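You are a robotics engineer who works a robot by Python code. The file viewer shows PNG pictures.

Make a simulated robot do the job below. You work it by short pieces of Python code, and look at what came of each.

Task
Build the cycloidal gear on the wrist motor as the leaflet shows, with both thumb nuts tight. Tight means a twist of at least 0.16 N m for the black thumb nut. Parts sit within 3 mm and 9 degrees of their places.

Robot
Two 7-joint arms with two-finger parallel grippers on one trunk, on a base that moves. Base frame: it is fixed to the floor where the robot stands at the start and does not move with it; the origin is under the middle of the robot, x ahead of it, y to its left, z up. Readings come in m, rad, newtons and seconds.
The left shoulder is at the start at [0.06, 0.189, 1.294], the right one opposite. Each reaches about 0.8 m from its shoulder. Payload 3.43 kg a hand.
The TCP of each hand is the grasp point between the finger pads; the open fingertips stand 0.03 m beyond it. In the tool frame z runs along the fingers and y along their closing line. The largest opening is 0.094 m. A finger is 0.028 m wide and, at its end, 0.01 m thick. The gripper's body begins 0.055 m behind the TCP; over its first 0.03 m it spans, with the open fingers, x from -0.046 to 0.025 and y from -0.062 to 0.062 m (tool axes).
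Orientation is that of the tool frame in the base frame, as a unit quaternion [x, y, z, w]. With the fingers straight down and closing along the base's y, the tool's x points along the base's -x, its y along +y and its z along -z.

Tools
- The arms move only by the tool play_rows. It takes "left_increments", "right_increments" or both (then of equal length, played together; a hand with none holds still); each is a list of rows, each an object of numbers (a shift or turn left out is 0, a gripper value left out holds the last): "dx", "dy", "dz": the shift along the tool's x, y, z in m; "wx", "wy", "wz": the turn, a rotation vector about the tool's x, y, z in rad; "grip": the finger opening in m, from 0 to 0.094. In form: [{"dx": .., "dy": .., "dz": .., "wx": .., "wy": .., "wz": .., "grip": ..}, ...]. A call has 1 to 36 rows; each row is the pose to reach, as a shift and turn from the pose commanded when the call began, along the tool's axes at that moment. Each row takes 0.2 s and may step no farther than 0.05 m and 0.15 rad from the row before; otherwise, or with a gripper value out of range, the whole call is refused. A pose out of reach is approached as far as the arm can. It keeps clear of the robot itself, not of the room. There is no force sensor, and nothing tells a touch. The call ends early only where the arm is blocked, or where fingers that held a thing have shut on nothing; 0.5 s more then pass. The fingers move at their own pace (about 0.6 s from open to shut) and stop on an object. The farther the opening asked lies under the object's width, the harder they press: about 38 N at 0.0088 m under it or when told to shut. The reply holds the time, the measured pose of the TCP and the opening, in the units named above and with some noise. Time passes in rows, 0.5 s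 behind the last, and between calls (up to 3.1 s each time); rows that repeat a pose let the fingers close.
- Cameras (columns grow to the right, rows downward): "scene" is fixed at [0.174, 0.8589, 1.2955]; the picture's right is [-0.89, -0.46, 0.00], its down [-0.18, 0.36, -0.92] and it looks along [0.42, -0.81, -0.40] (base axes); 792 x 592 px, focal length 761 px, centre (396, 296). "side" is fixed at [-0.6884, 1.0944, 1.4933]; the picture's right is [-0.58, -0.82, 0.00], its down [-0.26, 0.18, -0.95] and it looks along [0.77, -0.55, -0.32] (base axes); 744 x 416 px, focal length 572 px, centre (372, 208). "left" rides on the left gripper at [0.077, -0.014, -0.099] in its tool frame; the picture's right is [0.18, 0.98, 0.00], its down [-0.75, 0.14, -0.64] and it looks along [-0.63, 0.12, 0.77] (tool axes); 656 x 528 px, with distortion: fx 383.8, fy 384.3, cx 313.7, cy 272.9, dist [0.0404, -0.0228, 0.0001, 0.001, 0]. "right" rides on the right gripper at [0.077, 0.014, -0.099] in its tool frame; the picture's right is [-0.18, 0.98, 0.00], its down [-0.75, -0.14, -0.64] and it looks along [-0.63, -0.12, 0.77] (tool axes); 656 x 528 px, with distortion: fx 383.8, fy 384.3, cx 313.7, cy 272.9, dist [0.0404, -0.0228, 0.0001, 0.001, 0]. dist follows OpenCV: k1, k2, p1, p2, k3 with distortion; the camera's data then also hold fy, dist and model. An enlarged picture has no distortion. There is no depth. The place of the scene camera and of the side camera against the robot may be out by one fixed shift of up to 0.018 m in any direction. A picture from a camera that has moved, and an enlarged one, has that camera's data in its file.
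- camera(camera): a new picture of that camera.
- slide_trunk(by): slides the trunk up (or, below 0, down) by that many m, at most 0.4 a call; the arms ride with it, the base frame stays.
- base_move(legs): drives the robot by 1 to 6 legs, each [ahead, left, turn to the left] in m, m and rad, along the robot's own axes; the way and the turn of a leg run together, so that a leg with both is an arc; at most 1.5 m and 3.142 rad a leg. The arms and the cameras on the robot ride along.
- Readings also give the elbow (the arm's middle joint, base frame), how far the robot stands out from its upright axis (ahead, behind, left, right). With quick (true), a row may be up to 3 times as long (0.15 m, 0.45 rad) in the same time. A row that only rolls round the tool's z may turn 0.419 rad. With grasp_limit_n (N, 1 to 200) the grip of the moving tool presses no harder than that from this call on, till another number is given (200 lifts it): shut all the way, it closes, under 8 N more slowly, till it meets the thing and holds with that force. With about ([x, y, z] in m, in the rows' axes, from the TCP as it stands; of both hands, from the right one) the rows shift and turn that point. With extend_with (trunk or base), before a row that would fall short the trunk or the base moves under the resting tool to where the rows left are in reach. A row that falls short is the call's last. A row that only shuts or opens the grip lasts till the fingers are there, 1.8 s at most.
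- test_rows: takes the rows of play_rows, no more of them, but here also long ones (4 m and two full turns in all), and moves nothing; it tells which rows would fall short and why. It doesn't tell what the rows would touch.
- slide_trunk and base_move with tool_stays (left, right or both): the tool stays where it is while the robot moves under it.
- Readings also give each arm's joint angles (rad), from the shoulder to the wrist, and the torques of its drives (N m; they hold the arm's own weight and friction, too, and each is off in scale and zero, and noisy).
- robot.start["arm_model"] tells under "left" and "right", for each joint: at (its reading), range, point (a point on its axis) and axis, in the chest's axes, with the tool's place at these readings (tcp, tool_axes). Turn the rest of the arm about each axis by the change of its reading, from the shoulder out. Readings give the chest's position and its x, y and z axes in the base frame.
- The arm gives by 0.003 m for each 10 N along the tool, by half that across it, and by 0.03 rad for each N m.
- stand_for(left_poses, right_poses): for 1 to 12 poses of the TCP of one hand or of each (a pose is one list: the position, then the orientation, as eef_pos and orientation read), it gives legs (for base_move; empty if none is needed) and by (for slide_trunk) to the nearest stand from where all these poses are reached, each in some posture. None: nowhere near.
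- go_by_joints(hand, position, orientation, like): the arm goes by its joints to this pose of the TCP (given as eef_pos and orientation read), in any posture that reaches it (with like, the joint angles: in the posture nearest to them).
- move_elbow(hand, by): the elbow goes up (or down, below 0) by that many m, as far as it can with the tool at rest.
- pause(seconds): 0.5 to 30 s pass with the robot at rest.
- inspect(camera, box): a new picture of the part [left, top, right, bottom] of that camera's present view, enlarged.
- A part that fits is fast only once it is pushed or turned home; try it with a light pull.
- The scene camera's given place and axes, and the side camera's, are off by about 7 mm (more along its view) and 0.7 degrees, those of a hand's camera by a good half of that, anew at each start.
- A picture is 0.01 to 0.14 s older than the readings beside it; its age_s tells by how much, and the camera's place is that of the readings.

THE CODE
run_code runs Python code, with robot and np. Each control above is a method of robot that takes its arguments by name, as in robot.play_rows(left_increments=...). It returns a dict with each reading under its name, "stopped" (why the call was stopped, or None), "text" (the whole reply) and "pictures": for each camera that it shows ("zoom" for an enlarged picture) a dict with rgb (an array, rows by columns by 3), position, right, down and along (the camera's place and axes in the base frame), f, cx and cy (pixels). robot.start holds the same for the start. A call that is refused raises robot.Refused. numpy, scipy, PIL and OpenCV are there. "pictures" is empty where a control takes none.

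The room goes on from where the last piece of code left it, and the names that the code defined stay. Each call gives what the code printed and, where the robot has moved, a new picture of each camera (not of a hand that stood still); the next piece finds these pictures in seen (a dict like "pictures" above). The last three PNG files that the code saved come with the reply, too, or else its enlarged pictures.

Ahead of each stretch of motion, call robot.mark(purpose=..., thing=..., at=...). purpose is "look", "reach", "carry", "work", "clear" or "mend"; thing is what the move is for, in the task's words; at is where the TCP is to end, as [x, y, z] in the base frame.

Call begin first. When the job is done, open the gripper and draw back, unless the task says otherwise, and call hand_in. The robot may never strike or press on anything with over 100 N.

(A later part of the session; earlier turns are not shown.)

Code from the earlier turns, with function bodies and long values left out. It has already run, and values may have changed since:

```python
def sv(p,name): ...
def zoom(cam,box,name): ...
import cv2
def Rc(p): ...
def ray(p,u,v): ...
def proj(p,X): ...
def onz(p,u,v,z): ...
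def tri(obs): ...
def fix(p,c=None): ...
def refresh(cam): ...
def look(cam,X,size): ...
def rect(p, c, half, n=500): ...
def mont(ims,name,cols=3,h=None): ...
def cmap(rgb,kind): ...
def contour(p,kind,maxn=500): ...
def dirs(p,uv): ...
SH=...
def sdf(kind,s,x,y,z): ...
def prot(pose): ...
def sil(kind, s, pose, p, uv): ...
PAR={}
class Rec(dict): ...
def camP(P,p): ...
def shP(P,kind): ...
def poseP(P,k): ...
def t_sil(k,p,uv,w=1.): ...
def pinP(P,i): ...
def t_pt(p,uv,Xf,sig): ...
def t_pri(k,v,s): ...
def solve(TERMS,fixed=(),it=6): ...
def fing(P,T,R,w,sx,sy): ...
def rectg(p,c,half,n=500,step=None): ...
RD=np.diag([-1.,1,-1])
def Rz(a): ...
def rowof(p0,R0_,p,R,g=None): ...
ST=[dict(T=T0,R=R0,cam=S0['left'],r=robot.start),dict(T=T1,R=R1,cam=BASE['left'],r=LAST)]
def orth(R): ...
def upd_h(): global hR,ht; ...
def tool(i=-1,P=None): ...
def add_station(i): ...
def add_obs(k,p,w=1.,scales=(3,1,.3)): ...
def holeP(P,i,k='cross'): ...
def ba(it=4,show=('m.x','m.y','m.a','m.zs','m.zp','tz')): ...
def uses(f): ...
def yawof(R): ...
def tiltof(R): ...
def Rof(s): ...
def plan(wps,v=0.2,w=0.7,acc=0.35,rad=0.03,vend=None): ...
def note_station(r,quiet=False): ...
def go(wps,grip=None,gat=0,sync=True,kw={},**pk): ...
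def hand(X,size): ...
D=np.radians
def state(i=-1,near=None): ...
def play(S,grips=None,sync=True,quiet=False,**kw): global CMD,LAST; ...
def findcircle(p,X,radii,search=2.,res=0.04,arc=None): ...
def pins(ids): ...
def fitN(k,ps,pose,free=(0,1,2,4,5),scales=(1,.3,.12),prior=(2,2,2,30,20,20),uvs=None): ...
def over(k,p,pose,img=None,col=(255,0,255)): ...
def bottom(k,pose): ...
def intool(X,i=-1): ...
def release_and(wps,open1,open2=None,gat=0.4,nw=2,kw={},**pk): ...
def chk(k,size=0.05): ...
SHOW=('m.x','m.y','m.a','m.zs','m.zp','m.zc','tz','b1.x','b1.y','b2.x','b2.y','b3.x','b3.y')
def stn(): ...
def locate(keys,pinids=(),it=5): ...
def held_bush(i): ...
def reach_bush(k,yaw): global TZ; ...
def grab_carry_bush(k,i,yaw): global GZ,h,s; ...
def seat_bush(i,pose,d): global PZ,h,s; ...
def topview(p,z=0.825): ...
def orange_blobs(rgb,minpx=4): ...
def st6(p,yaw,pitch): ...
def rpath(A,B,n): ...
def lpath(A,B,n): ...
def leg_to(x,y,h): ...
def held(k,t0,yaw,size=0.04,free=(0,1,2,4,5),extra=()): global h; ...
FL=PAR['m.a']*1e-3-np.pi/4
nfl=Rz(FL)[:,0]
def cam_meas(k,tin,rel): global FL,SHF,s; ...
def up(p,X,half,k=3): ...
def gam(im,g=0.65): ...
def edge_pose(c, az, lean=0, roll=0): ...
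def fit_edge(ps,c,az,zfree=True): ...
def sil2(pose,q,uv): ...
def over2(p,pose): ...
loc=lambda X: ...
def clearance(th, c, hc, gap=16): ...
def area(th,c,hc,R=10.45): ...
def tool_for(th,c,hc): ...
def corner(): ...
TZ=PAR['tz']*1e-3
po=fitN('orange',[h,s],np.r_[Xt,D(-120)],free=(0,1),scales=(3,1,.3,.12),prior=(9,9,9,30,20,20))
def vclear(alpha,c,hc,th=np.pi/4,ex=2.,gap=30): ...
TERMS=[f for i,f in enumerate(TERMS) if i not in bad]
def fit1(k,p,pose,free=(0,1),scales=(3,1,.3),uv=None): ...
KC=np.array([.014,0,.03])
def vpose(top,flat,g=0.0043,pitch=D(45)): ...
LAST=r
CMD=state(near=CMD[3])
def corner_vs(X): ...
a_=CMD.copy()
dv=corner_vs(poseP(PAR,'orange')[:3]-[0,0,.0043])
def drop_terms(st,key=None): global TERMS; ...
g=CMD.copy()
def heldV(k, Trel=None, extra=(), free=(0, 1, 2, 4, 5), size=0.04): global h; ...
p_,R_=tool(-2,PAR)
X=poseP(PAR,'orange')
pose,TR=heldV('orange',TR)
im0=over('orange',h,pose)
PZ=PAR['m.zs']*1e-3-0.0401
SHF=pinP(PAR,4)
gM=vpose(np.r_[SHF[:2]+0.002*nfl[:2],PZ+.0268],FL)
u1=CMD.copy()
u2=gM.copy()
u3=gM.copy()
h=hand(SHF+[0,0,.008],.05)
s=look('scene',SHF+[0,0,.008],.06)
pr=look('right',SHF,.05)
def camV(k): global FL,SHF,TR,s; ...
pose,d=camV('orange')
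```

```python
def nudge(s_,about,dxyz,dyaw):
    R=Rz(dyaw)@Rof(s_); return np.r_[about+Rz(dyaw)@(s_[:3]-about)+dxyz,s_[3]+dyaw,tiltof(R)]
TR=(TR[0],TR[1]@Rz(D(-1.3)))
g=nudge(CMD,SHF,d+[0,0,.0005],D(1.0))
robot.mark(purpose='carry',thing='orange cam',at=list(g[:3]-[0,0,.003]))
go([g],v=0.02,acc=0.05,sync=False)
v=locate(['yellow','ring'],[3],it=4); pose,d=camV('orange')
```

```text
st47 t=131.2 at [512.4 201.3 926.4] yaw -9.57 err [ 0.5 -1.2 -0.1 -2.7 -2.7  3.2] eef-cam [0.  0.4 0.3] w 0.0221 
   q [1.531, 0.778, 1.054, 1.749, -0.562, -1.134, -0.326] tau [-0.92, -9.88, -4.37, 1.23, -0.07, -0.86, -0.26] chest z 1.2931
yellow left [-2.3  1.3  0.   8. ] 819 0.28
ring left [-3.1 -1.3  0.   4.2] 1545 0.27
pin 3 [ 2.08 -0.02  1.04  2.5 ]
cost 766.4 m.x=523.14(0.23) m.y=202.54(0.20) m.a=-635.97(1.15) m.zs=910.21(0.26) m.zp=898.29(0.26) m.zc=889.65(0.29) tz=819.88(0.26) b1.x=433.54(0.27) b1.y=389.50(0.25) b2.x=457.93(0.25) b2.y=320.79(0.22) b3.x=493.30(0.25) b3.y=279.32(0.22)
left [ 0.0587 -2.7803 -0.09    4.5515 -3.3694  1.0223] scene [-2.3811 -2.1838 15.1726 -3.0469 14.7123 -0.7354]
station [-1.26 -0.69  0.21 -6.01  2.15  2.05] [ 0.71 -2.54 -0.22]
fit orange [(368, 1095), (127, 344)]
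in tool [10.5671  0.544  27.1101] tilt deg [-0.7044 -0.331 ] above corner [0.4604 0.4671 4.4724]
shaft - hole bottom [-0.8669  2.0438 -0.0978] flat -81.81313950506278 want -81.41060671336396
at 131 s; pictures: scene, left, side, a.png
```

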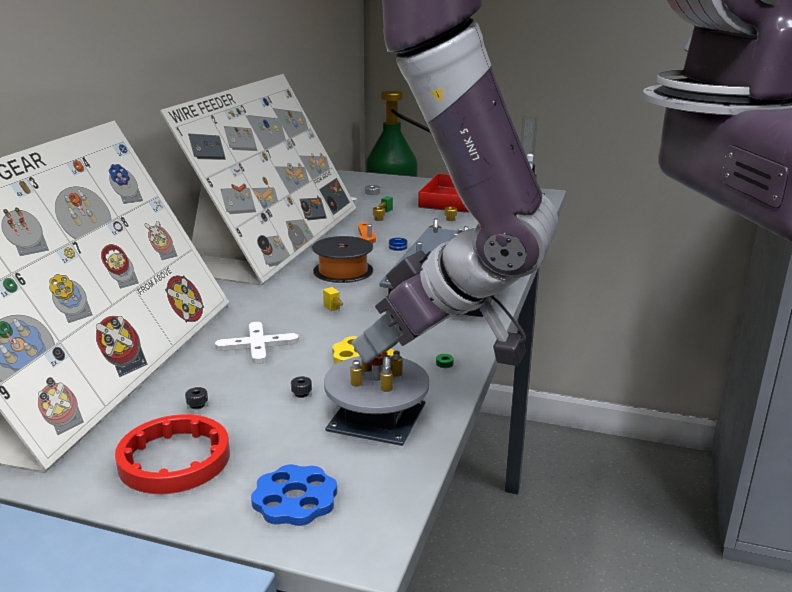

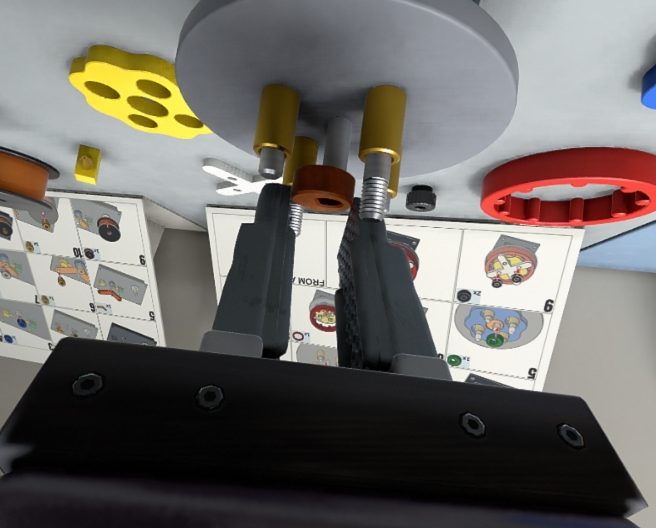

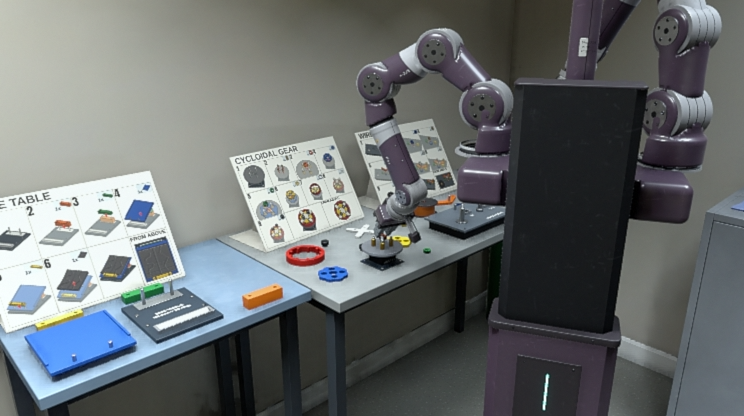

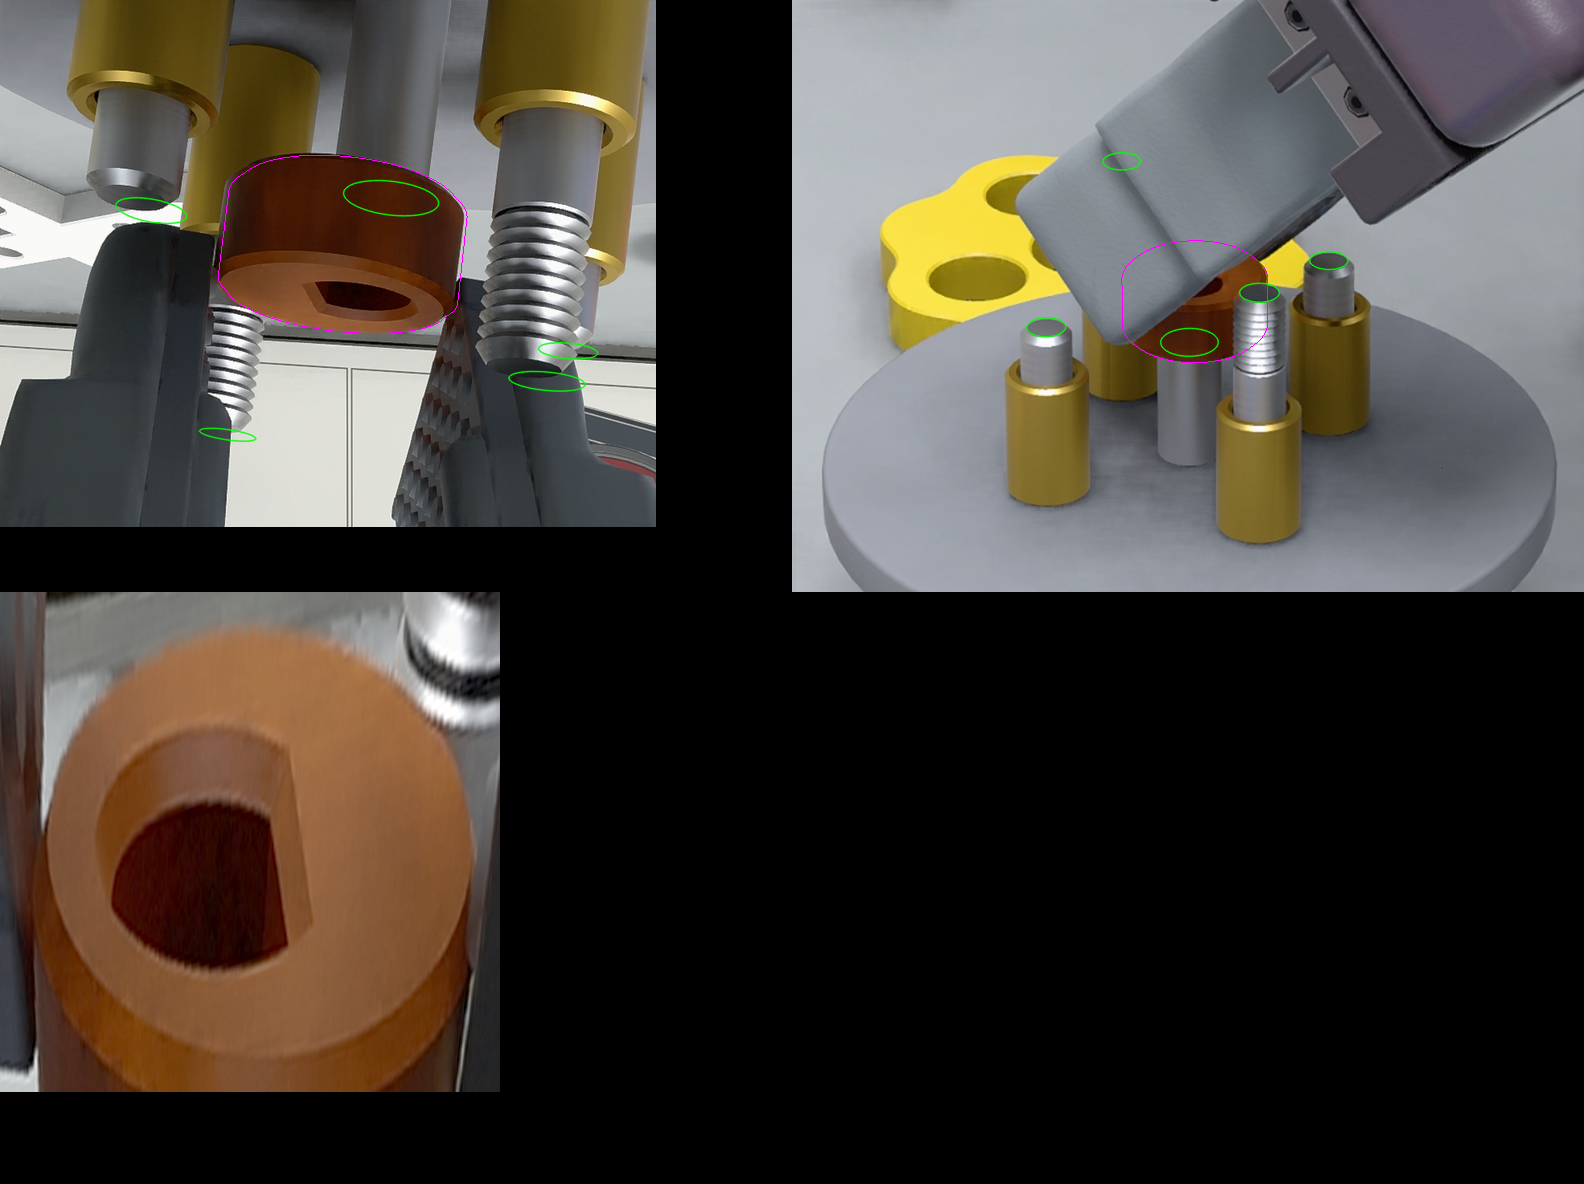

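```python
drop_terms(47,'m.x')
TERMS+=[t_pt(h,np.array(uv),lambda P,i=i:pinP(P,i),0.15) for i,uv in((3,(134.5,196.5)),(2,(527,366.5)))]
ba(4,SHOW); v=pins([3]); ba(3,SHOW); pose,d=camV('orange')
```

```text
cost 715.7 m.x=523.20(0.23) m.y=202.50(0.20) m.a=-635.77(1.15) m.zs=910.12(0.26) m.zp=898.16(0.26) m.zc=889.56(0.29) tz=819.88(0.26) b1.x=433.52(0.27) b1.y=389.50(0.25) b2.x=457.92(0.25) b2.y=320.79(0.22) b3.x=493.29(0.25) b3.y=279.32(0.22)
left [ 0.0996 -2.7124 -0.0977  4.9471 -3.5645  0.8648] scene [-2.3571 -2.1046 15.253  -2.9801 14.6792 -0.769 ]
pin 3 [ 4.14  0.24 -0.3   3.  ]
cost 716.2 m.x=523.18(0.23) m.y=202.45(0.20) m.a=-635.86(1.15) m.zs=910.09(0.26) m.zp=898.14(0.26) m.zc=889.53(0.29) tz=819.85(0.26) b1.x=433.52(0.27) b1.y=389.45(0.24) b2.x=457.92(0.26) b2.y=320.74(0.22) b3.x=493.28(0.25) b3.y=279.27(0.22)
left [ 0.099  -2.723  -0.0815  4.9164 -3.5861  0.8795] scene [-2.3417 -2.1215 15.2968 -3.0154 14.6974 -0.7536]
fit orange [(333, 1194), (128, 343)]
in tool [10.9918  0.425  26.3731] tilt deg [-0.75   -0.0233] above corner [-0.3407  0.4993  4.6924]
shaft - hole bottom [ 0.0068  0.4007 -1.1457] flat -82.11982696402279 want -81.41060671336396
at 131 s; pictures: a.png
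```

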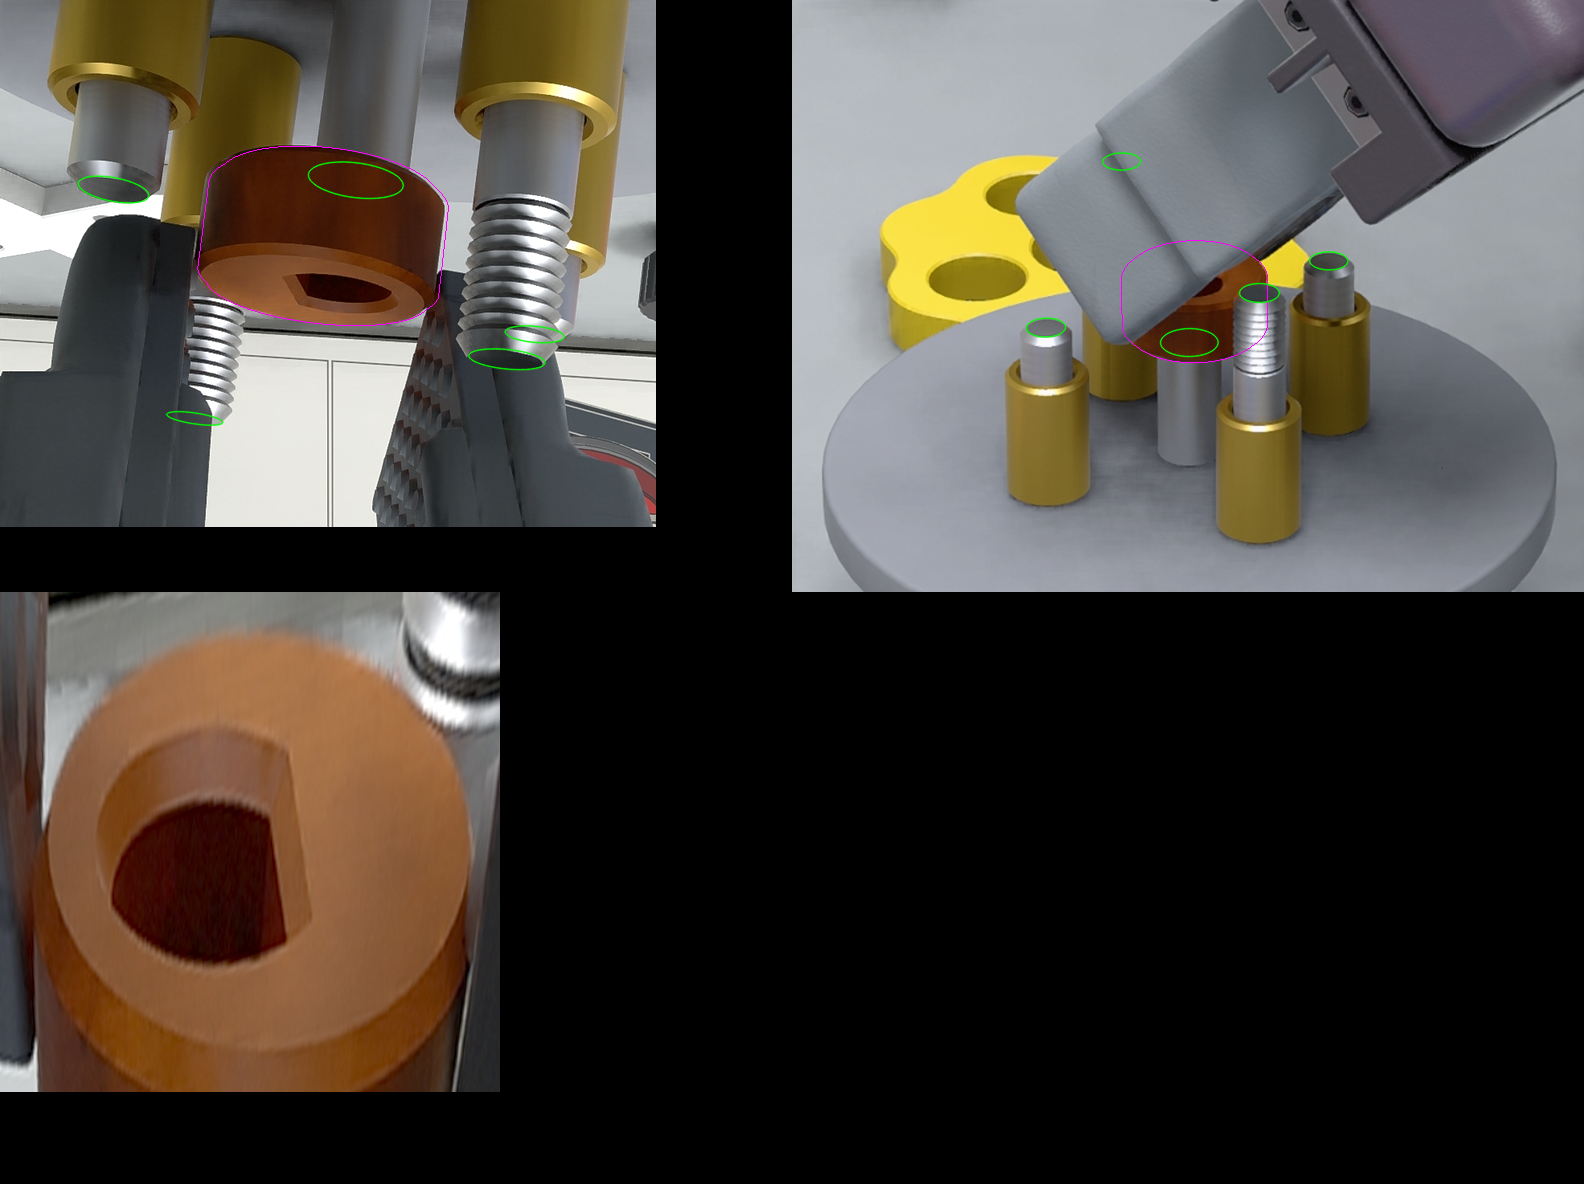

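```python
import inspect as _I
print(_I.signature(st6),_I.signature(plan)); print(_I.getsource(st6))
TR0=(TR[0].copy(),TR[1].copy()); print(TR0[0]*1e3)
c0=CMD.copy()
S=[c0+[0,.0006,-.0003,0,0,0],c0+[0,.0006,-.001,0,0,0],c0+[0,.0006,-.002,0,0,0],c0+[0,.0006,-.003,0,0,0],c0+[0,.0006,-.004,0,0,0]]
r=play(S,sync=False)
pose,d=camV('orange')
```

```text
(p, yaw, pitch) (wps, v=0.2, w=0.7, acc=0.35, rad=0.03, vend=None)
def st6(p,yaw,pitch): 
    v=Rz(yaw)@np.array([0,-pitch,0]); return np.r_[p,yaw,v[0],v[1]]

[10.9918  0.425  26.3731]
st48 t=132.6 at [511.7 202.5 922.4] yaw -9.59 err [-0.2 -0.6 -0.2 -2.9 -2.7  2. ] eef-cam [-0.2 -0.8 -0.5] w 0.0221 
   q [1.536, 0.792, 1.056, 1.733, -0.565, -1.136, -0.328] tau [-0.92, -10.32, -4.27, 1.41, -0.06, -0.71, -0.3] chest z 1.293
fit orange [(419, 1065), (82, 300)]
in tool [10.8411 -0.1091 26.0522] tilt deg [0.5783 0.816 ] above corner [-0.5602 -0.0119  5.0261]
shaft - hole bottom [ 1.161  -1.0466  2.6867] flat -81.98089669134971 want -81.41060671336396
at 133 s; pictures: scene, left, side, a.png
```

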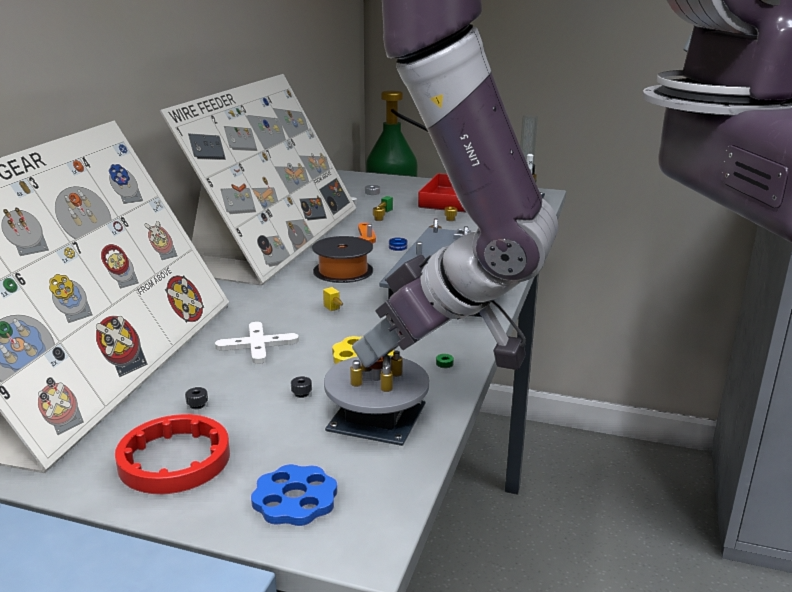

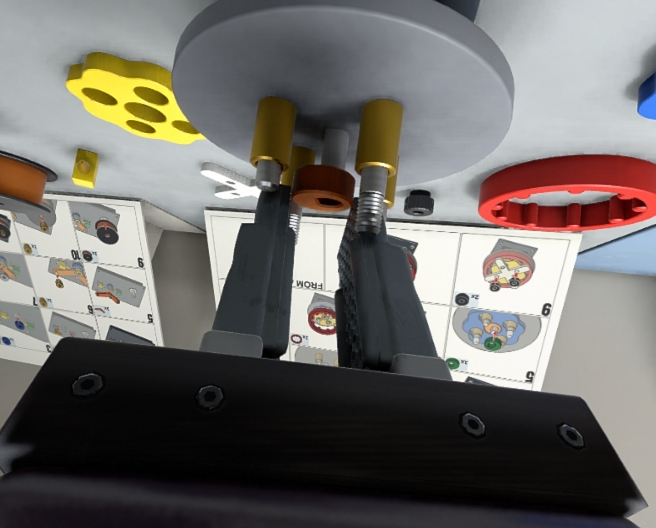

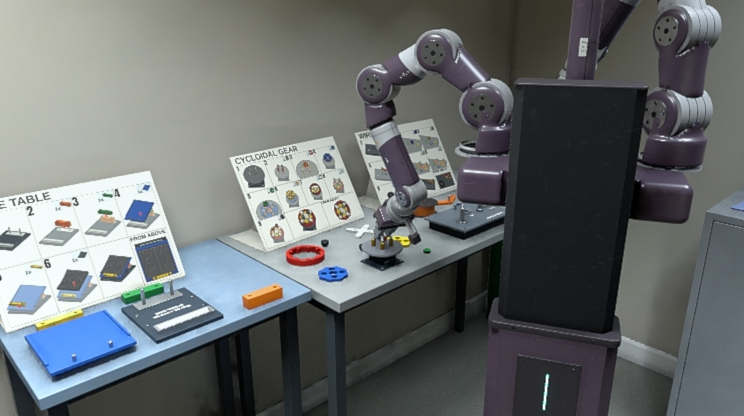

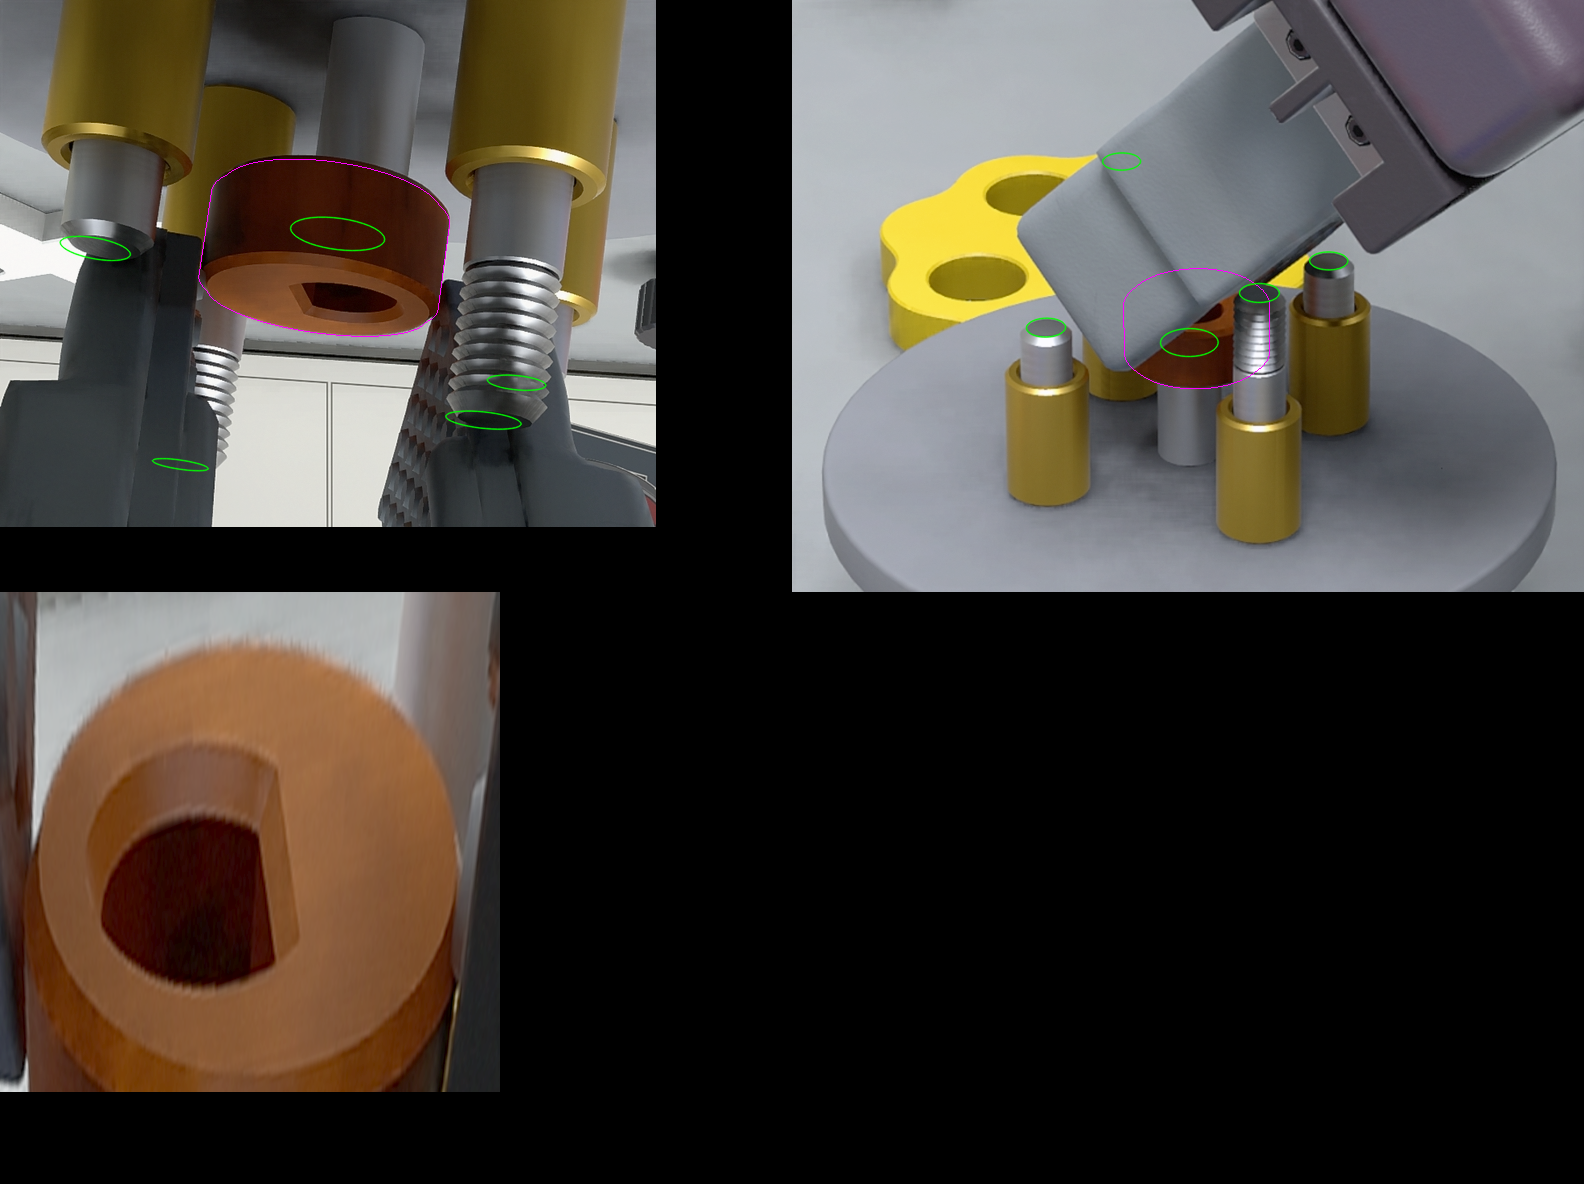

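```python
robot.mark(purpose='clear',thing='orange cam',at=[float(x) for x in CMD[:3]])
r=play([CMD.copy()],{0:0.028},sync=False)
s=look('scene',SHF+[0,0,-.004],.06); h=hand(SHF-[0,0,.008],.055)
mont([gam(h['rgb'],.8),gam(s['rgb'],.8)],'a.png',2)
```

```text
st49 t=133.2 at [511.6 203.1 921.6] yaw -9.72 err [-0.3  0.  -0.9 -5.2 -2.9 -2. ] eef-cam [ 0.1 -1.   0.2] w 0.0279 
   q [1.536, 0.796, 1.059, 1.73, -0.564, -1.143, -0.333] tau [-0.82, -10.05, -4.49, 1.29, -0.17, -0.74, -0.22] chest z 1.2931
at 133 s; pictures: scene, left, side, a.png
```

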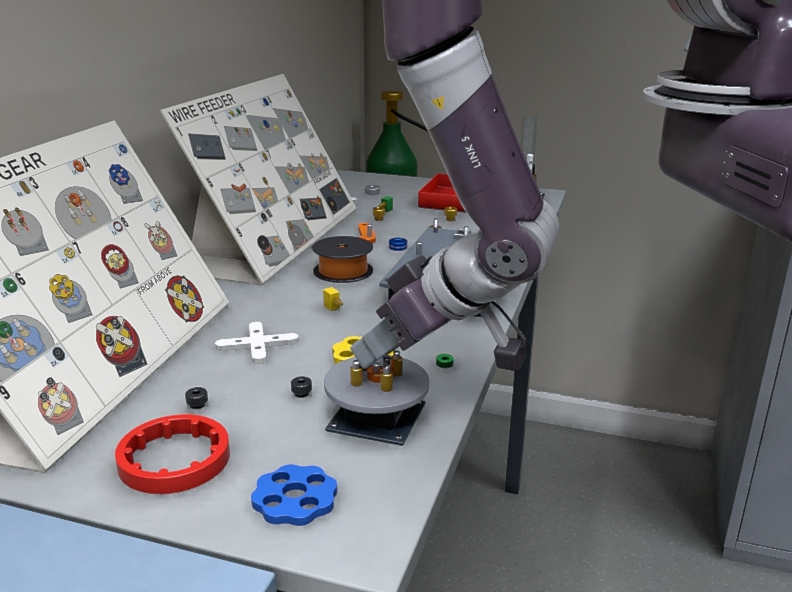

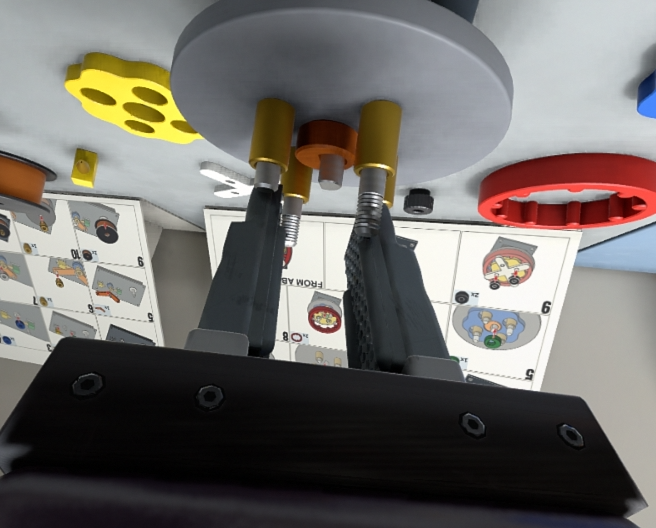

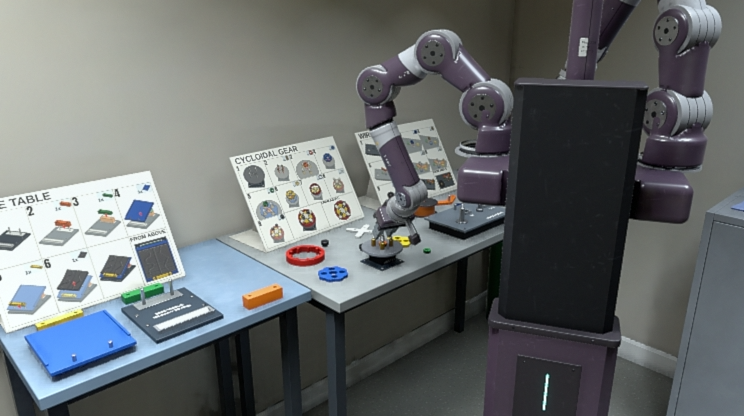

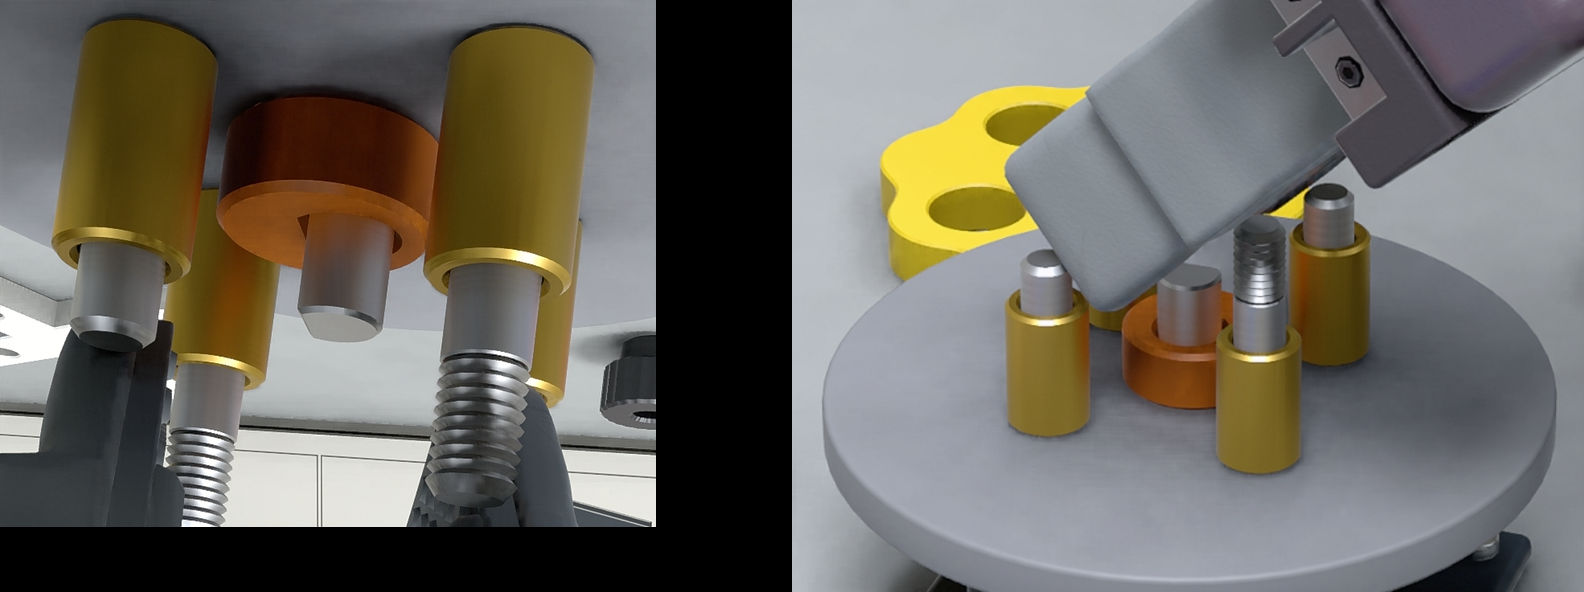

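```python
p=robot.inspect(camera='scene',box=[0,110,240,470])['pictures']['zoom']
from PIL import Image
Image.fromarray(p['rgb']).resize((p['rgb'].shape[1]*2,p['rgb'].shape[0]*2),Image.LANCZOS).save('a.png')
p1=robot.inspect(camera='left',box=[440,240,560,380])['pictures']['zoom']; p2=robot.inspect(camera='left',box=[285,285,365,350])['pictures']['zoom']
b=look('scene',poseP(PAR,'blue')[:3],.1)
mont([p1['rgb'][::-1,::-1].copy(),p2['rgb'][::-1,::-1].copy(),over('blue',b,poseP(PAR,'blue'))],'b.png',2)
print(SH); print(poseP(PAR,'blue'))
```

```text
{'bush': {'h': np.float64(20.83202365979913), 'ro': np.float64(6.414930922516952), 'ri': 4.3, 'c': 0.6}, 'blue': {'h': np.float64(10.264134091111757), 'a0': np.float64(39.257153269963005), 'a1': np.float64(2.1814642016678385), 'a2': np.float64(-0.2451709425348176), 'rc': np.float64(11.770605204311044), 'rh': np.float64(9.036377855545991), 'R': np.float64(24.436221583531445), 'ph': 0.39269908169872414, 'c': 0.6}, 'yellow': {'h': np.float64(10.146896102828453), 'a0': np.float64(39.23783596211261), 'a1': np.float64(2.166007219938253), 'a2': np.float64(-0.2427279953760993), 'rc': np.float64(11.70802081021777), 'rh': np.float64(8.965024378482646), 'R': np.float64(24.41242548888586), 'ph': 0.0, 'c': 0.6}, 'green': {'h': np.float64(10.164552325800358), 'ro': np.float64(11.365842301624621), 'ri': 5.25, 'ex': 2.0, 'fl': 3.25, 'c': 0.85}, 'orange': {'h': np.float64(9.942051949424048), 'ro': np.float64(11.292585015795346), 'ri': 5.25, 'ex': -2.0, 'fl': 3.25, 'c': 0.85}, 'ring': {'h': np.float64(20.045556481424594), 'ro': np.float64(55.73109955011129), 'ri': np.float64(46.31949863420036), 'R': np.float64(43.82951305772284), 'rp': np.float64(4.257595157529104), 'c': 0.8}, 'cross': {'h': np.float64(8.226782592846503), 'L': 53.0, 'w': 9.0, 'R':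 24.5, 'rh': 4.4, 'c': 0.6}, 'nut': {'h': np.float64(18.033560409678593), 'ro': np.float64(12.29112483628911), 'rb': 8.0, 'hb': np.float64(5.4098631198945), 'c': 1.0}}
[ 0.5278  0.3618  0.8301 -0.4097]
at 133 s; pictures: a.png, b.png
```

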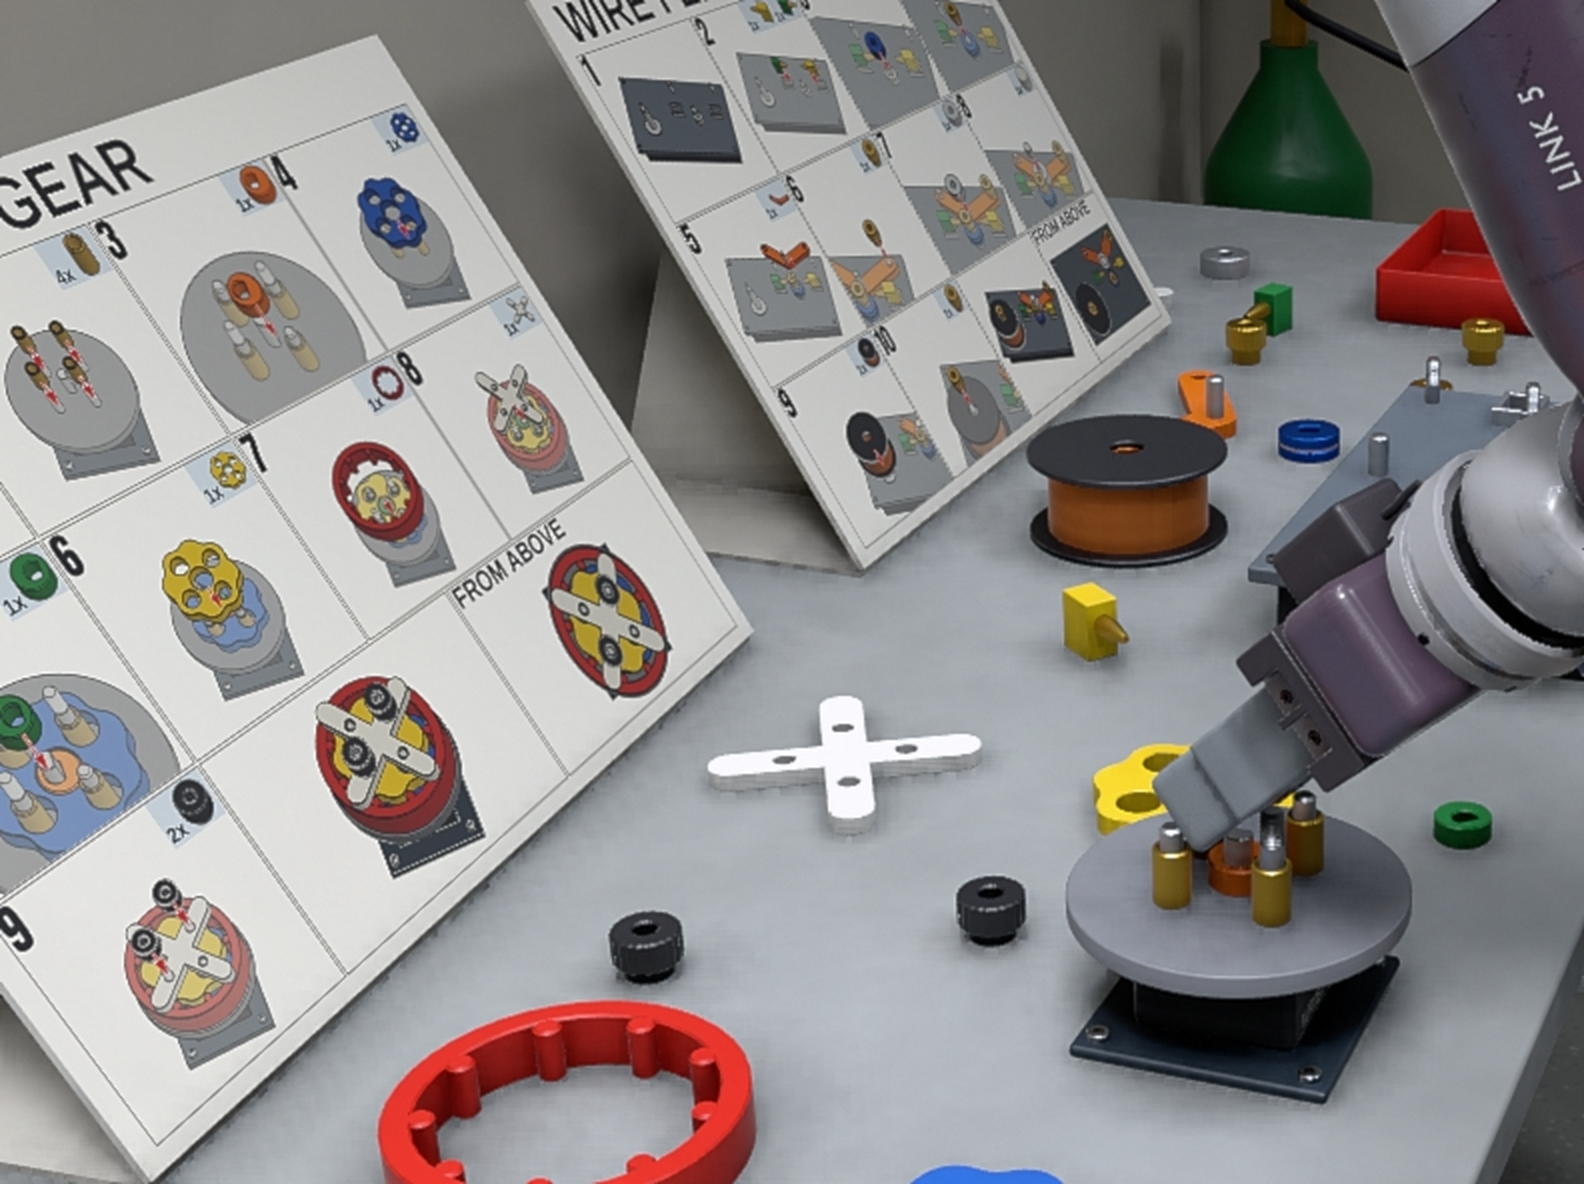

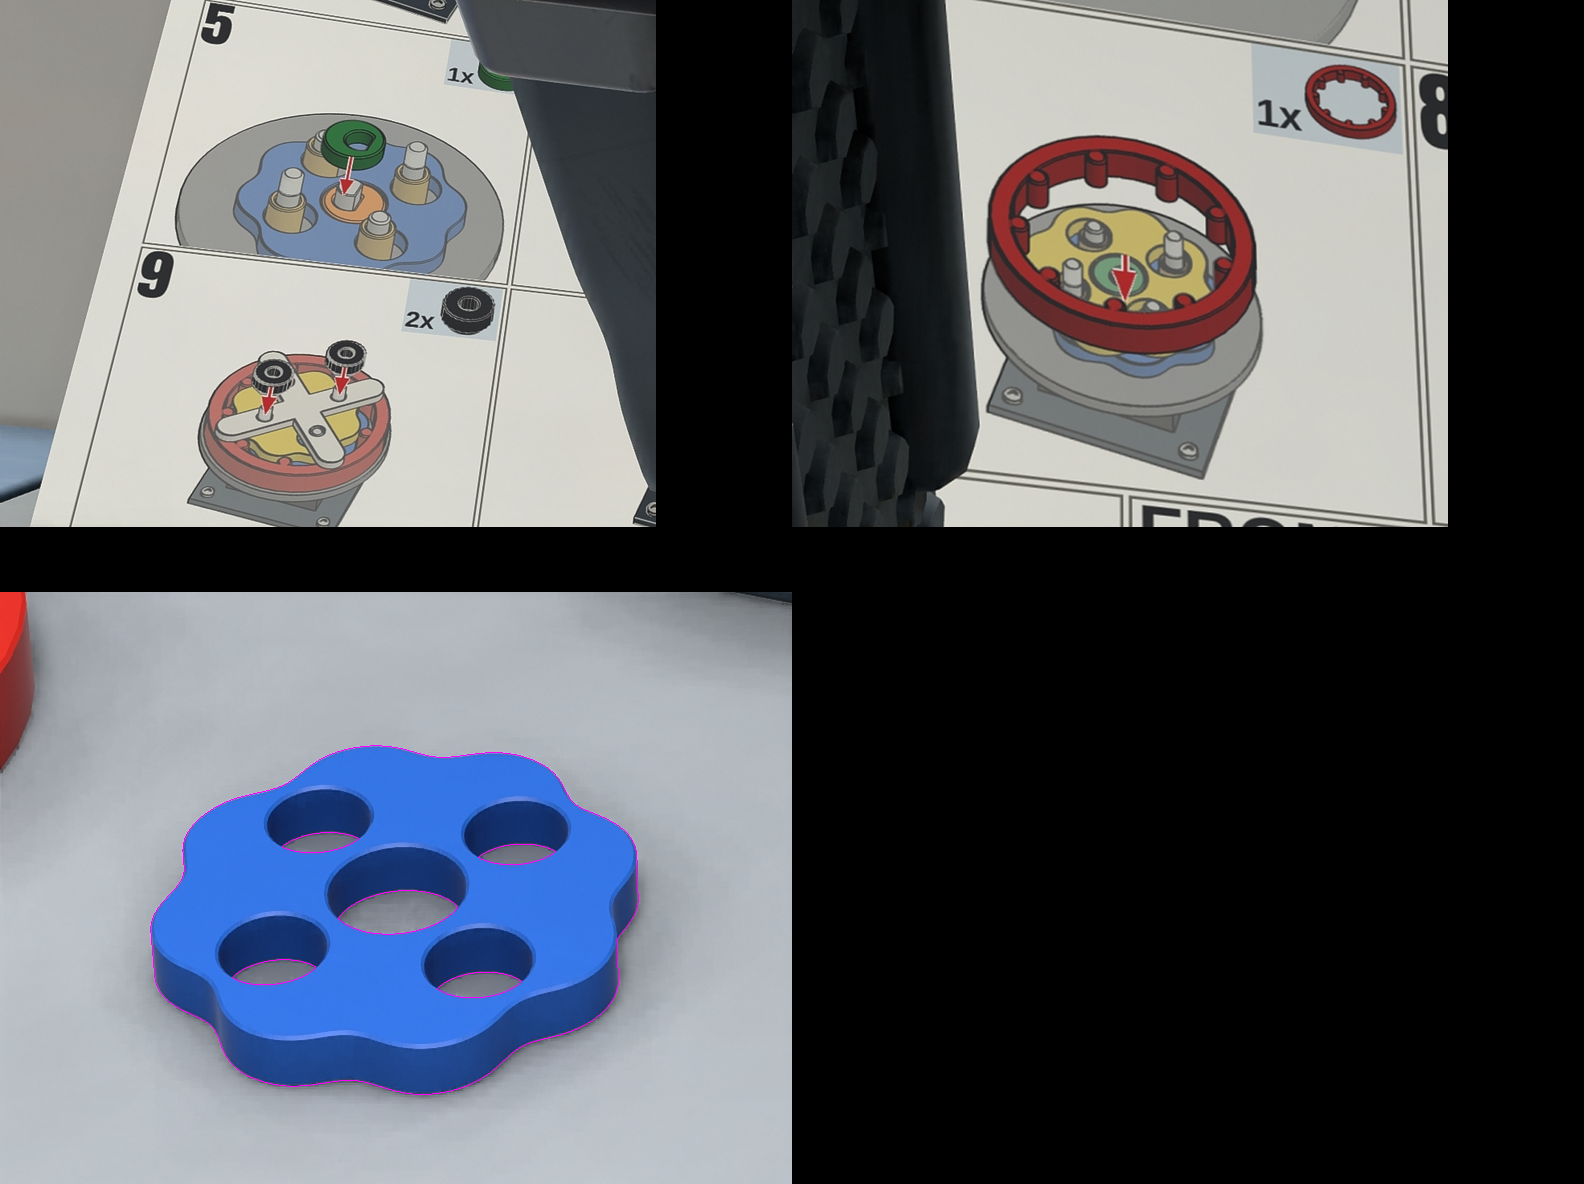

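```python
B=poseP(PAR,'blue'); yB=B[3]+np.pi/4
tg=np.r_[B[:2],TZ+.03+.03,yB,0,0]
robot.mark(purpose='reach',thing='blue disc',at=[float(B[0]),float(B[1]),float(TZ+.0325)])
up=CMD+[0,0,.06,0,0,0]; mid=np.r_[B[0],B[1]-.005,.975,yB,0,0]
S=plan([up,mid,tg],rad=.035)
print(len(S)); print(np.round(S,3))
gi=int(np.argmax(S[:,2]>CMD[2]+.035))+1; print(gi)
rows=[rowof(CMD[:3],Rof(CMD),s_[:3],Rof(s_)) for s_ in S]; print(robot.test_rows(left_increments=rows)['text'])
```

```text
13
[[ 0.512  0.203  0.929 -0.164 -0.128 -0.774]
 [ 0.512  0.203  0.948 -0.164 -0.128 -0.774]
 [ 0.513  0.214  0.975 -0.125 -0.119 -0.718]
 [ 0.515  0.236  0.981 -0.049 -0.101 -0.608]
 [ 0.518  0.258  0.98   0.027 -0.083 -0.499]
 [ 0.52   0.279  0.979  0.104 -0.065 -0.39 ]
 [ 0.522  0.301  0.978  0.18  -0.047 -0.281]
 [ 0.524  0.323  0.977  0.256 -0.028 -0.171]
 [ 0.527  0.345  0.97   0.332 -0.01  -0.062]
 [ 0.528  0.359  0.938  0.376  0.     0.   ]
 [ 0.528  0.36   0.905  0.376  0.     0.   ]
 [ 0.528  0.361  0.886  0.376  0.     0.   ]
 [ 0.528  0.362  0.88   0.376  0.     0.   ]]
3
left hand would fall short: row 9, 10, 11, 12, 13 (row 9: the arm can't take that pose from this posture; short by 0.009 m and 0.052 rad; another posture of the arm reaches the last pose; with extend_with the robot looks for a place from which the rows are in reach)
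at 133 s; pictures: scene, side
```

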